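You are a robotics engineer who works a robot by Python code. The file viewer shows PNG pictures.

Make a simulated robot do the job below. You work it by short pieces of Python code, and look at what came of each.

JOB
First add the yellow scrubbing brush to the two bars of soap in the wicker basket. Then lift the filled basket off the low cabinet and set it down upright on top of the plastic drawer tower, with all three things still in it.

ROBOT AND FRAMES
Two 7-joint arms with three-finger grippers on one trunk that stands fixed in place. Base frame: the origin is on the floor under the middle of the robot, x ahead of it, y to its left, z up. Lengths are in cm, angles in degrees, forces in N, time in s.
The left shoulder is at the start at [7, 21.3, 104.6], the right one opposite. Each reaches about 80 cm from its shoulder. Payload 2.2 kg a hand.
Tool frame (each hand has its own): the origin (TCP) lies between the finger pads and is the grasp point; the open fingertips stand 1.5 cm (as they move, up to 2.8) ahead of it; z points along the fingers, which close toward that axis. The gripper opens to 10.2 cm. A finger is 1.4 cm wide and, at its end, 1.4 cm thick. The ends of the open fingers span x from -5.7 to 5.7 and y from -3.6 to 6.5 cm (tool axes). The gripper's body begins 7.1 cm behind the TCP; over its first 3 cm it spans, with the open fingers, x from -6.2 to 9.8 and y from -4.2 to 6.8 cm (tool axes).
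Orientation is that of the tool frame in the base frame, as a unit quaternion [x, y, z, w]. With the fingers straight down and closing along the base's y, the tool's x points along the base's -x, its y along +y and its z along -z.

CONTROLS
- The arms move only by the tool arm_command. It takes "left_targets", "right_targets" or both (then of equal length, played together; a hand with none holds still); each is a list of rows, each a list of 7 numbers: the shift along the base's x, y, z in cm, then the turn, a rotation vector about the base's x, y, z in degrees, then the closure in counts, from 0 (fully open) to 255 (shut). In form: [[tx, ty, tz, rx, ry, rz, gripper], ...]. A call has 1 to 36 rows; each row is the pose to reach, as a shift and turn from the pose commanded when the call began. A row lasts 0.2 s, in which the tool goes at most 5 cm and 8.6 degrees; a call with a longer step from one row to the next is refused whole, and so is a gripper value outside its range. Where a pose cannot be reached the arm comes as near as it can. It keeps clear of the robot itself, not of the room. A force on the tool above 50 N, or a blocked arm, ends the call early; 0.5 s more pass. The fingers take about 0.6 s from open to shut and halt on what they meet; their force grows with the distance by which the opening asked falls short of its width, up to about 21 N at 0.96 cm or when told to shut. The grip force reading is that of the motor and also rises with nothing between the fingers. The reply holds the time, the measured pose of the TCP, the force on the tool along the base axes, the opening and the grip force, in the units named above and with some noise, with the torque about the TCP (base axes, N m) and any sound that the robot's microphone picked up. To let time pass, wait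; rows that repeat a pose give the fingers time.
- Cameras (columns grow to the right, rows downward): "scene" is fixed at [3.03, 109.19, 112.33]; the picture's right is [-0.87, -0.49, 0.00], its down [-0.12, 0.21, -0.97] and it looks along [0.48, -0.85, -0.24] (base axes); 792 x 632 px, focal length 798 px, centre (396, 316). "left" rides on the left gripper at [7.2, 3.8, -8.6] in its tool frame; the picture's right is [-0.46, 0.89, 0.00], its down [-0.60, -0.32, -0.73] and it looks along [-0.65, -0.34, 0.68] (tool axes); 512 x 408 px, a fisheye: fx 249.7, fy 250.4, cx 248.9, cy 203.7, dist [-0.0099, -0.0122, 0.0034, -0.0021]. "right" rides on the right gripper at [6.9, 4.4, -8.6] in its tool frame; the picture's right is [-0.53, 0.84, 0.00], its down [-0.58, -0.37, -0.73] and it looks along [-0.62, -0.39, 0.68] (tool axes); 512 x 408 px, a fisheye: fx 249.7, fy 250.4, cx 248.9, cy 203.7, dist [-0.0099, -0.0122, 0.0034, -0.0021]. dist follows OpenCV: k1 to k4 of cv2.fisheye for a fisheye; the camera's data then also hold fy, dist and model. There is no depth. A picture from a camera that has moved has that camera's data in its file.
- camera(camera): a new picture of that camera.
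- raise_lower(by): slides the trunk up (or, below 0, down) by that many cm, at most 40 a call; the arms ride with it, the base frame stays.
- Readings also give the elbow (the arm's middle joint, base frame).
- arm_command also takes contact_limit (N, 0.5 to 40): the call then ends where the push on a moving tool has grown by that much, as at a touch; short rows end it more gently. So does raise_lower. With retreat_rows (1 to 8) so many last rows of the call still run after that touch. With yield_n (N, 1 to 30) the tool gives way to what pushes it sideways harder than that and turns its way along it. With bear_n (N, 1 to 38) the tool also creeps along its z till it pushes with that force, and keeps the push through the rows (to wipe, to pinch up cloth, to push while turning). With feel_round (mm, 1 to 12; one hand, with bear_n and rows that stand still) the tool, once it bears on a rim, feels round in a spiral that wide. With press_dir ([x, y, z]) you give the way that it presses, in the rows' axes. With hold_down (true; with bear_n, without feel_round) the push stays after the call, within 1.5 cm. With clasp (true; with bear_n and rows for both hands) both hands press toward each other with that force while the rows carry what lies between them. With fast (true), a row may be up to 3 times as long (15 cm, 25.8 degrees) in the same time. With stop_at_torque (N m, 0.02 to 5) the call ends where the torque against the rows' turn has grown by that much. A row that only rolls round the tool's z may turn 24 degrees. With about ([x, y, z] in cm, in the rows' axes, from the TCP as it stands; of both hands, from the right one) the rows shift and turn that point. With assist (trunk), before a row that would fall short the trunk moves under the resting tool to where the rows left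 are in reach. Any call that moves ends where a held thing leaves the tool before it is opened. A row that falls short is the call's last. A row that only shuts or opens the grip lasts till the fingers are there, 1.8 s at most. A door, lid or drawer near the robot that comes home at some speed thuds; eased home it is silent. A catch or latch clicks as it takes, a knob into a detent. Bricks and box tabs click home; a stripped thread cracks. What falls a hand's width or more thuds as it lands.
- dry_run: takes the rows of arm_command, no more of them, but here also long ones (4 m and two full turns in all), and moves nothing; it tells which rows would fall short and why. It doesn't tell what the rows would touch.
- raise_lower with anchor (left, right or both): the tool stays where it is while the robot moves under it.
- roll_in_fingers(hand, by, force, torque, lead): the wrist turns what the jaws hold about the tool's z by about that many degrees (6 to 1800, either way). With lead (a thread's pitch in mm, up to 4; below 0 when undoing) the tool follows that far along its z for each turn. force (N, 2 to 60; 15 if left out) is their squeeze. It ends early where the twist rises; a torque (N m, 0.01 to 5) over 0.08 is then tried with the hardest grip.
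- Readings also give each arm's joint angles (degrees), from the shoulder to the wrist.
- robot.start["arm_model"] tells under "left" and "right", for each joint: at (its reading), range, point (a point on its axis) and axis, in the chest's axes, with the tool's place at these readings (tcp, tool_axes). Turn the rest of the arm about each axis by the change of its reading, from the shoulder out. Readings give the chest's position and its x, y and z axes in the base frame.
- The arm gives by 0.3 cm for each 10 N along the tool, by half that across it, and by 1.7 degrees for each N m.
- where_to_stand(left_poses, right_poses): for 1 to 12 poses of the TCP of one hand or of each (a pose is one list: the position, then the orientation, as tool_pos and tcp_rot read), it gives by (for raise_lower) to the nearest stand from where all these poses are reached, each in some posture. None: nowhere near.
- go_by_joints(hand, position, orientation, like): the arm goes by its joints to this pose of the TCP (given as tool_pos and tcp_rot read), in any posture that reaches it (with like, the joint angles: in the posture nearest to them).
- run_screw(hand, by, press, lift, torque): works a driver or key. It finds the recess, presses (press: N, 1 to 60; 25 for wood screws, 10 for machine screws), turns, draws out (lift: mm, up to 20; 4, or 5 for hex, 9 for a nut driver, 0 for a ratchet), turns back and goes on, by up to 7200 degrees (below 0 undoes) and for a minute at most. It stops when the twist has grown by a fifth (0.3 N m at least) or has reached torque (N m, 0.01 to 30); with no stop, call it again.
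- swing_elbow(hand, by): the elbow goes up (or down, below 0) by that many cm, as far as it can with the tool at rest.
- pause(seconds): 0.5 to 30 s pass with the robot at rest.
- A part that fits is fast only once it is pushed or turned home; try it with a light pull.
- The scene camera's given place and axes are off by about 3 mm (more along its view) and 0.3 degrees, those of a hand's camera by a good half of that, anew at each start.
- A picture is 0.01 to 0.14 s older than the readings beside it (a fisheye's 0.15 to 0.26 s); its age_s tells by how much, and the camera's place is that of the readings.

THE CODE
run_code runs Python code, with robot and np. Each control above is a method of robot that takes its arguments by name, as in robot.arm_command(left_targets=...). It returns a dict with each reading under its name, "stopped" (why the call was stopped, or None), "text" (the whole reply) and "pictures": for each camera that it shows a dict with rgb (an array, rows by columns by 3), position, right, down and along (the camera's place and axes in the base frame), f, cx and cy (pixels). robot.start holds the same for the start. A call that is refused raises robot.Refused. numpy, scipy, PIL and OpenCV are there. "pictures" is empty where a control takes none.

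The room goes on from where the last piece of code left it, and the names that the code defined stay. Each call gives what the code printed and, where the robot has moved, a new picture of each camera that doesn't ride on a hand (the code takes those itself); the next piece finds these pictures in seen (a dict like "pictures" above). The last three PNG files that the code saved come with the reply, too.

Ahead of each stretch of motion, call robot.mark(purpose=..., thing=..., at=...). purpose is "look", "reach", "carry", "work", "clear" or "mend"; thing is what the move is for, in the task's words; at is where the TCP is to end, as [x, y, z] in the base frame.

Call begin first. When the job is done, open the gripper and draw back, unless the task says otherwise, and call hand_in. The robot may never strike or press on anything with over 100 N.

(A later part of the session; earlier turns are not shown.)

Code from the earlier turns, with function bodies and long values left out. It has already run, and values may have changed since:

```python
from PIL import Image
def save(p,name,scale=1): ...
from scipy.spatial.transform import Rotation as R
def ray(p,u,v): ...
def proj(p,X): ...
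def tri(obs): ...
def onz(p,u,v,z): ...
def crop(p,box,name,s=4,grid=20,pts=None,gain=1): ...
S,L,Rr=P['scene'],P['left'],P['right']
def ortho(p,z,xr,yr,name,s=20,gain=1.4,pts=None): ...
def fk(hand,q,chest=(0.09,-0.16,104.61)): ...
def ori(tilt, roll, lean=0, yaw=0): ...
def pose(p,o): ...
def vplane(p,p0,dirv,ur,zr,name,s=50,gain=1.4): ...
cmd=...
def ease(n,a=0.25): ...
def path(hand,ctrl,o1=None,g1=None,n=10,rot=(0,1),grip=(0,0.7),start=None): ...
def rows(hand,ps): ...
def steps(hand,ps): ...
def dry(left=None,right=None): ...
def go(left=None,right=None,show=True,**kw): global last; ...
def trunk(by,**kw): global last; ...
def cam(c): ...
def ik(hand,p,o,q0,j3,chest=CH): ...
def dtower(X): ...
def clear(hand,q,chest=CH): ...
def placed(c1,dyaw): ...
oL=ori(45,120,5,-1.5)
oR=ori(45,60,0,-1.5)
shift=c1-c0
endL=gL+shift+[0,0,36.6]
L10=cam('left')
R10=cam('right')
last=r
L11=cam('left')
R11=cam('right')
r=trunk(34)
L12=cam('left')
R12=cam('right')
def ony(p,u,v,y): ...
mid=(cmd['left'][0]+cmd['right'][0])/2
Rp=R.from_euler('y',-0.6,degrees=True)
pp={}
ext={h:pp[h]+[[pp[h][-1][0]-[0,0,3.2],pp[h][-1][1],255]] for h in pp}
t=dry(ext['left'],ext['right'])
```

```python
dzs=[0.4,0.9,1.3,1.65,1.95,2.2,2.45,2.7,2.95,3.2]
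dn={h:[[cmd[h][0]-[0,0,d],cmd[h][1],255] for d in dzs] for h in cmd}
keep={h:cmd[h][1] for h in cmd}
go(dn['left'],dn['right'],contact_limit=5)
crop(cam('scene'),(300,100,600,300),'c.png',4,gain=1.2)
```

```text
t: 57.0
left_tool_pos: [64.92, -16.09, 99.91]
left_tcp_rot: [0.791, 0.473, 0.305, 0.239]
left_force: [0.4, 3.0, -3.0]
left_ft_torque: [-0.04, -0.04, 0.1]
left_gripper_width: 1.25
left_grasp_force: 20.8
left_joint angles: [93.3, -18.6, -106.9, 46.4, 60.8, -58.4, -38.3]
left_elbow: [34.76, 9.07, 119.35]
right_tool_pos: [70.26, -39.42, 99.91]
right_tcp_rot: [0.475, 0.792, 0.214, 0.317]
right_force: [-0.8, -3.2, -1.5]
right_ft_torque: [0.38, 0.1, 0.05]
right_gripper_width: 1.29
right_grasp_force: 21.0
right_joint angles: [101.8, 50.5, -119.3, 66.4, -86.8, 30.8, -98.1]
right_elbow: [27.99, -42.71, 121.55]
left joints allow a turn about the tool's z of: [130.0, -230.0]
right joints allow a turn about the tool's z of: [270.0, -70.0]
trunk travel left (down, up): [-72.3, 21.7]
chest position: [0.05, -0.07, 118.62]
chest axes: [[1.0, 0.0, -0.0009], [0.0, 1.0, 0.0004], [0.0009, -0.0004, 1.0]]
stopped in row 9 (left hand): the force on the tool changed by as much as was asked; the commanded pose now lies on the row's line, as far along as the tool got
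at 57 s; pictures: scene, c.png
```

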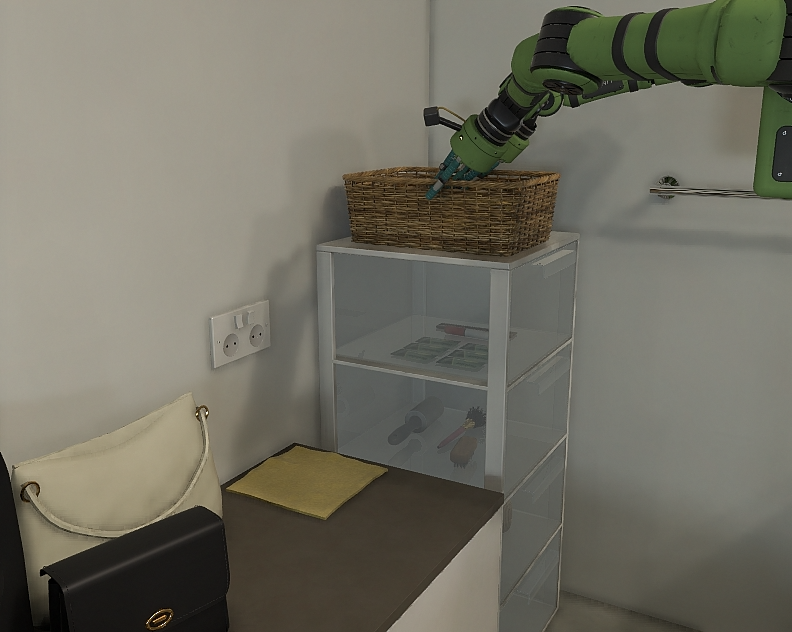

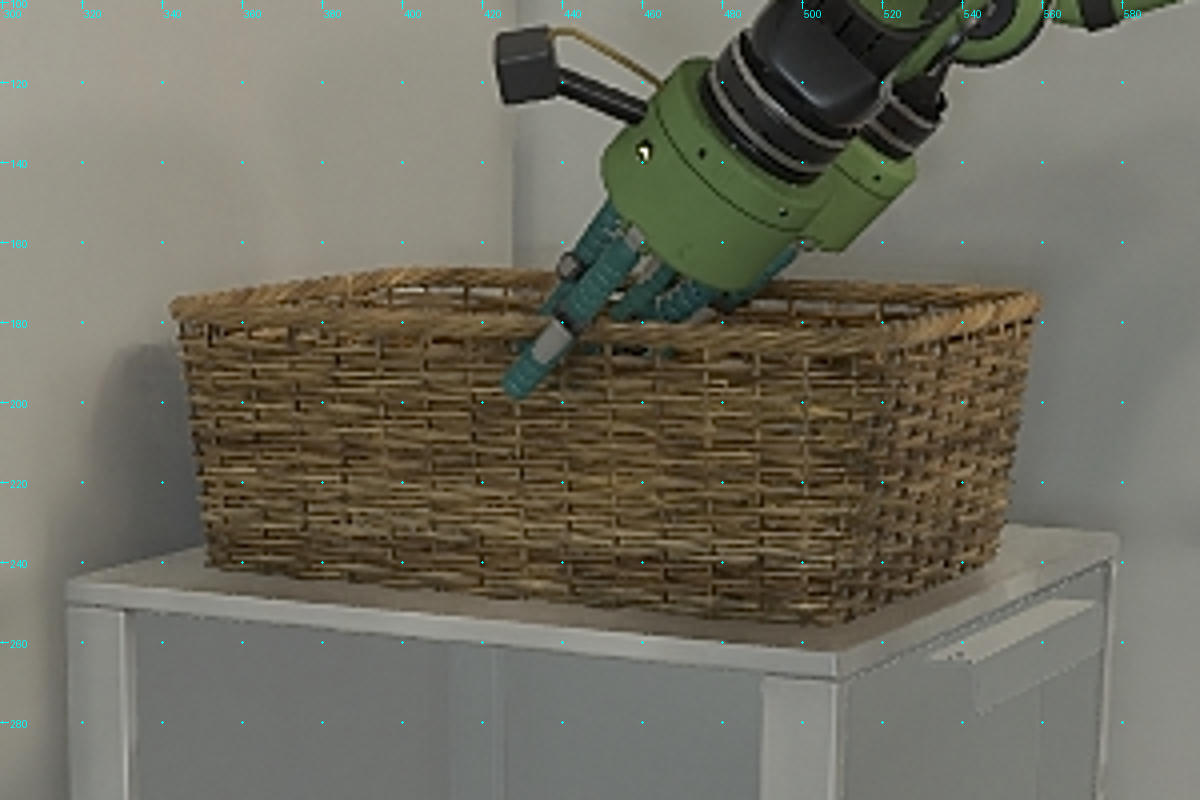

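```python
for h in cmd: cmd[h][1]=keep[h]
outL=np.array([52.5,-9.5,114.]); outR=np.array([58,-35.5,114.])
robot.mark(purpose='clear',thing='wicker basket',at=outL.tolist())
rl={h:[[cmd[h][0]-[0,0,d],cmd[h][1],g] for d,g in ((0.2,255),(0.2,115))] for h in cmd}
go(rl['left'],rl['right'])
if min(last['left_gripper_width'],last['right_gripper_width'])>4.5:
    pp={h:path(h,[cmd[h][0]-13*cmd[h][1].apply([0,0,1]),o],g1=0,n=11,grip=(0.55,1)) for h,o in (('left',outL),('right',outR))}
    t=dry(pp['left'],pp['right']); print(t,steps('left',pp['left']))
    if t.startswith('every'):
        go(pp['left'],pp['right'])
L14=cam('left'); save(L14,'a.png',2); R14=cam('right'); save(R14,'b.png',2)
crop(cam('scene'),(300,60,600,300),'c.png',4,gain=1.2)
```

```text
t: 58.3
left_tool_pos: [64.71, -16.09, 99.63]
left_tcp_rot: [0.794, 0.47, 0.304, 0.238]
left_force: [0.2, 0.5, 0.0]
left_ft_torque: [-0.02, 0.01, 0.01]
left_gripper_width: 5.4
left_grasp_force: 0.1
left_joint angles: [92.9, -18.8, -106.7, 45.8, 60.9, -58.2, -39.2]
left_elbow: [34.45, 9.13, 119.04]
right_tool_pos: [70.19, -39.27, 99.82]
right_tcp_rot: [0.471, 0.795, 0.205, 0.323]
right_force: [0.1, -0.6, -0.8]
right_ft_torque: [-0.02, 0.01, 0.03]
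right_gripper_width: 5.45
right_grasp_force: 0.0
right_joint angles: [102.3, 49.9, -120.2, 66.8, -89.0, 30.8, -96.3]
right_elbow: [28.15, -42.74, 121.73]
left joints allow a turn about the tool's z of: [130.0, -230.0]
right joints allow a turn about the tool's z of: [270.0, -70.0]
trunk travel left (down, up): [-72.3, 21.7]
chest position: [0.02, 0.01, 118.59]
chest axes: [[1.0, 0.0, 0.0001], [0.0, 1.0, -0.0001], [-0.0001, 0.0001, 1.0]]
every row is in reach (np.float64(2.43), np.float64(0.0))
t: 61.0
left_tool_pos: [52.43, -9.37, 114.06]
left_tcp_rot: [0.793, 0.47, 0.304, 0.24]
left_force: [0.0, -0.6, -0.4]
left_ft_torque: [0.0, -0.03, 0.01]
left_gripper_width: 9.94
left_grasp_force: 0.1
left_joint angles: [114.7, 3.6, -95.9, 96.1, 68.3, -80.0, -21.8]
left_elbow: [34.83, 20.3, 130.65]
right_tool_pos: [57.94, -35.3, 114.07]
right_tcp_rot: [0.472, 0.794, 0.208, 0.323]
right_force: [0.0, 0.1, -0.3]
right_ft_torque: [0.03, -0.05, 0.0]
right_gripper_width: 9.99
right_grasp_force: 0.0
right_joint angles: [130.3, 68.8, -119.6, 104.9, -100.7, 56.9, -78.5]
right_elbow: [17.96, -48.61, 126.27]
left joints allow a turn about the tool's z of: [150.0, -230.0]
right joints allow a turn about the tool's z of: [250.0, -90.0]
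trunk travel left (down, up): [-72.3, 21.7]
chest position: [0.03, 0.0, 118.56]
chest axes: [[1.0, 0.0, 0.0], [0.0, 1.0, 0.0], [0.0, 0.0, 1.0]]
at 61 s; pictures: scene, a.png, b.png, c.png
```

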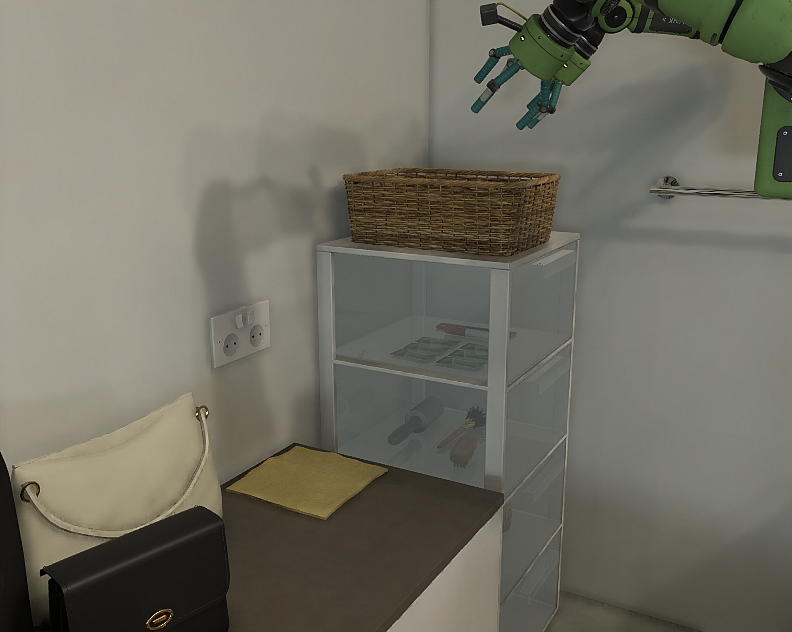

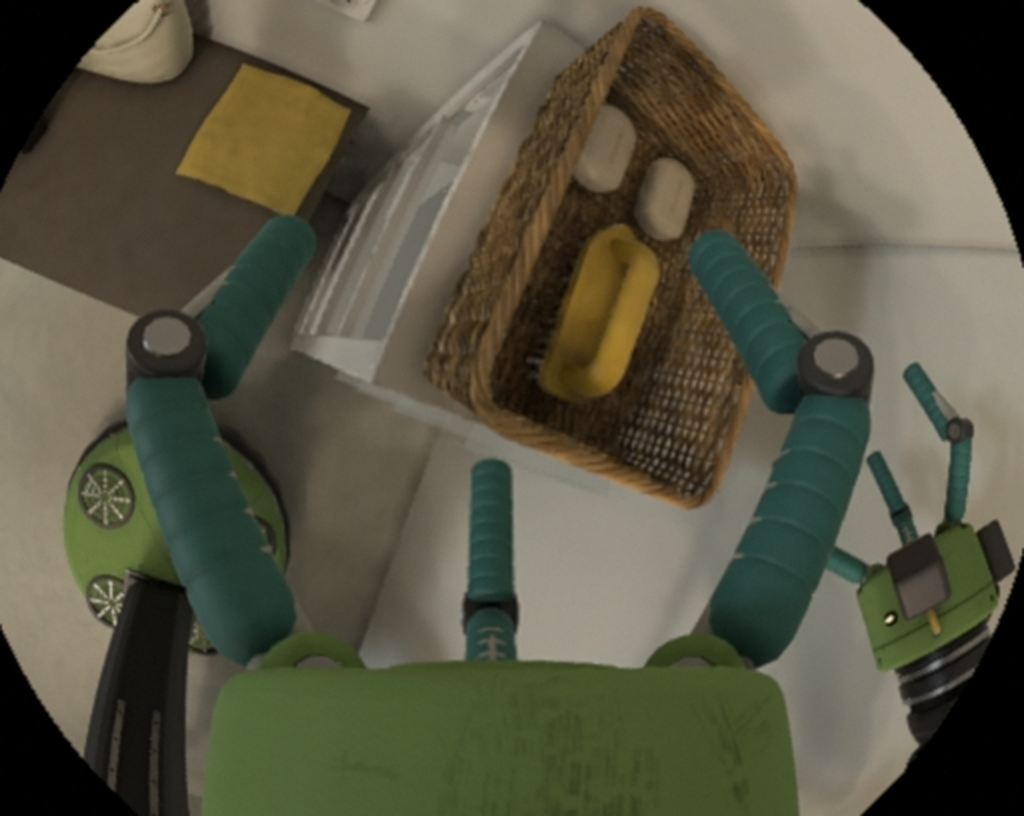

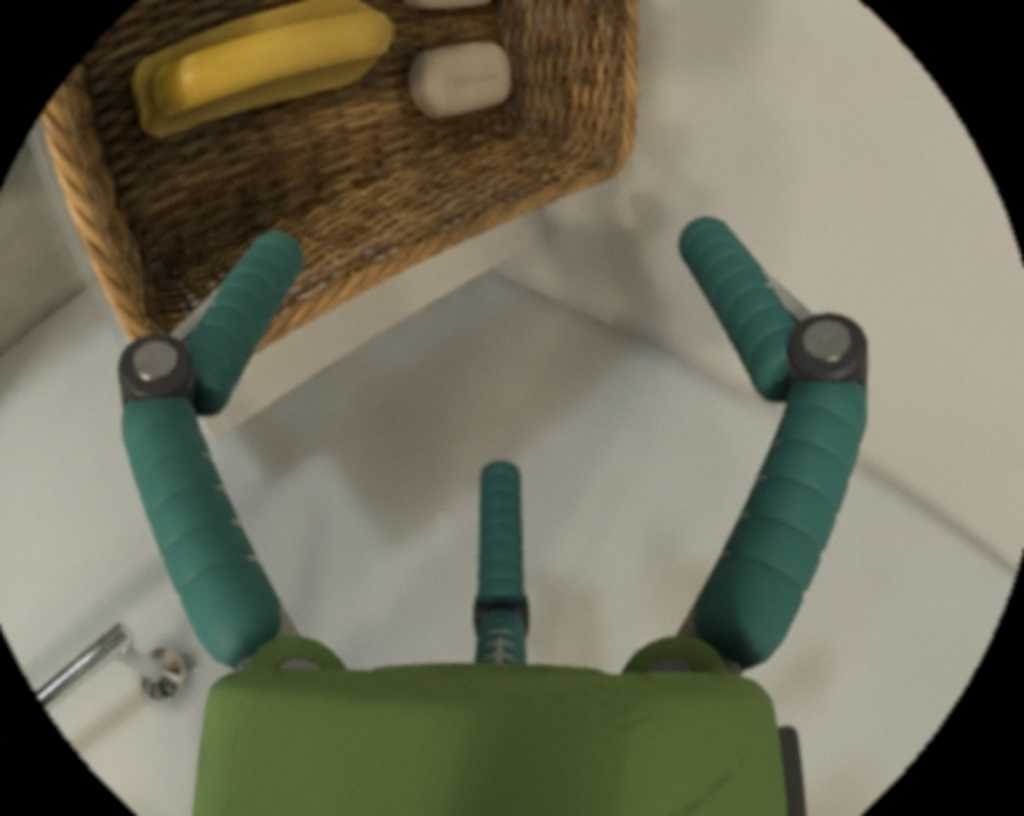

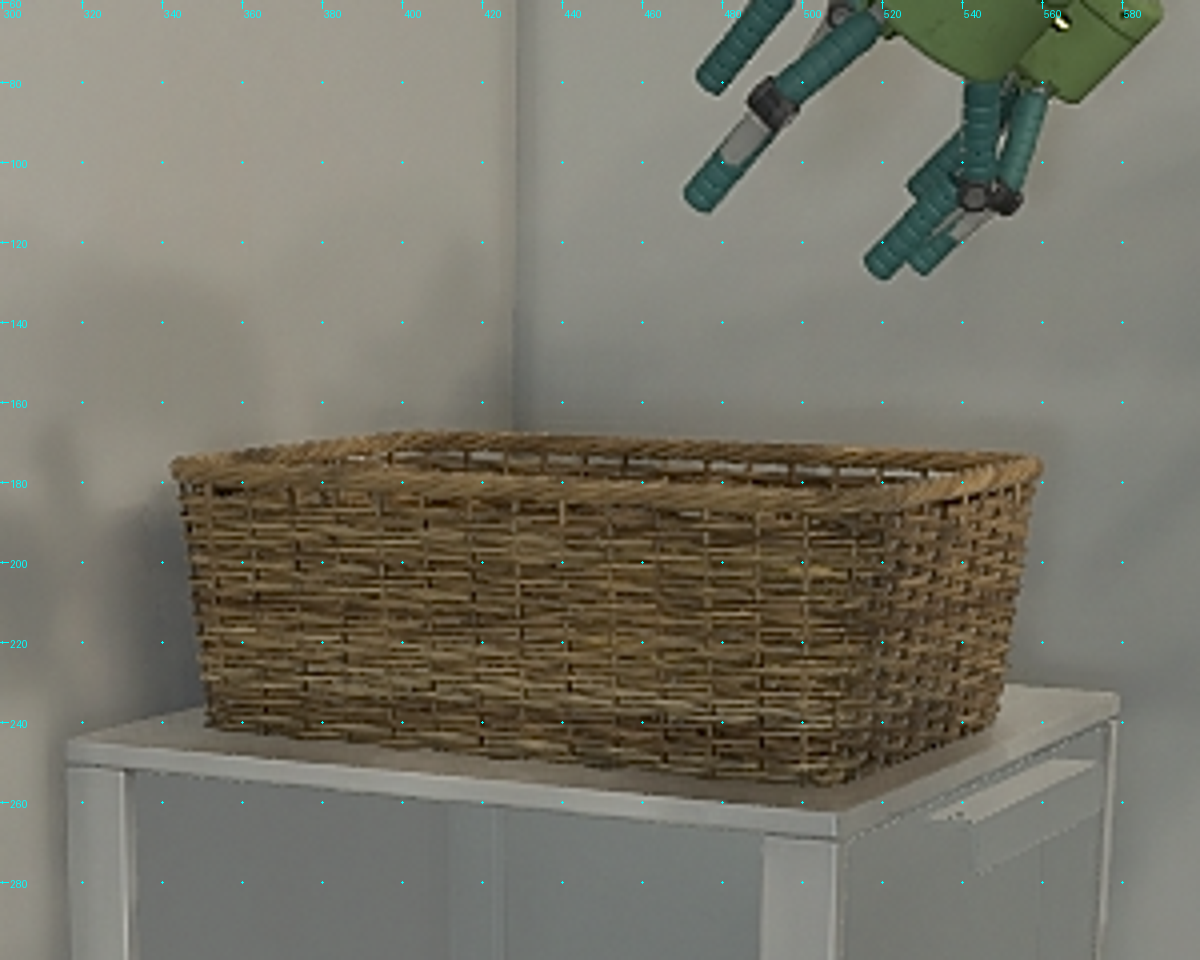

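Request:
hand_in()

```text
Handed in.
```

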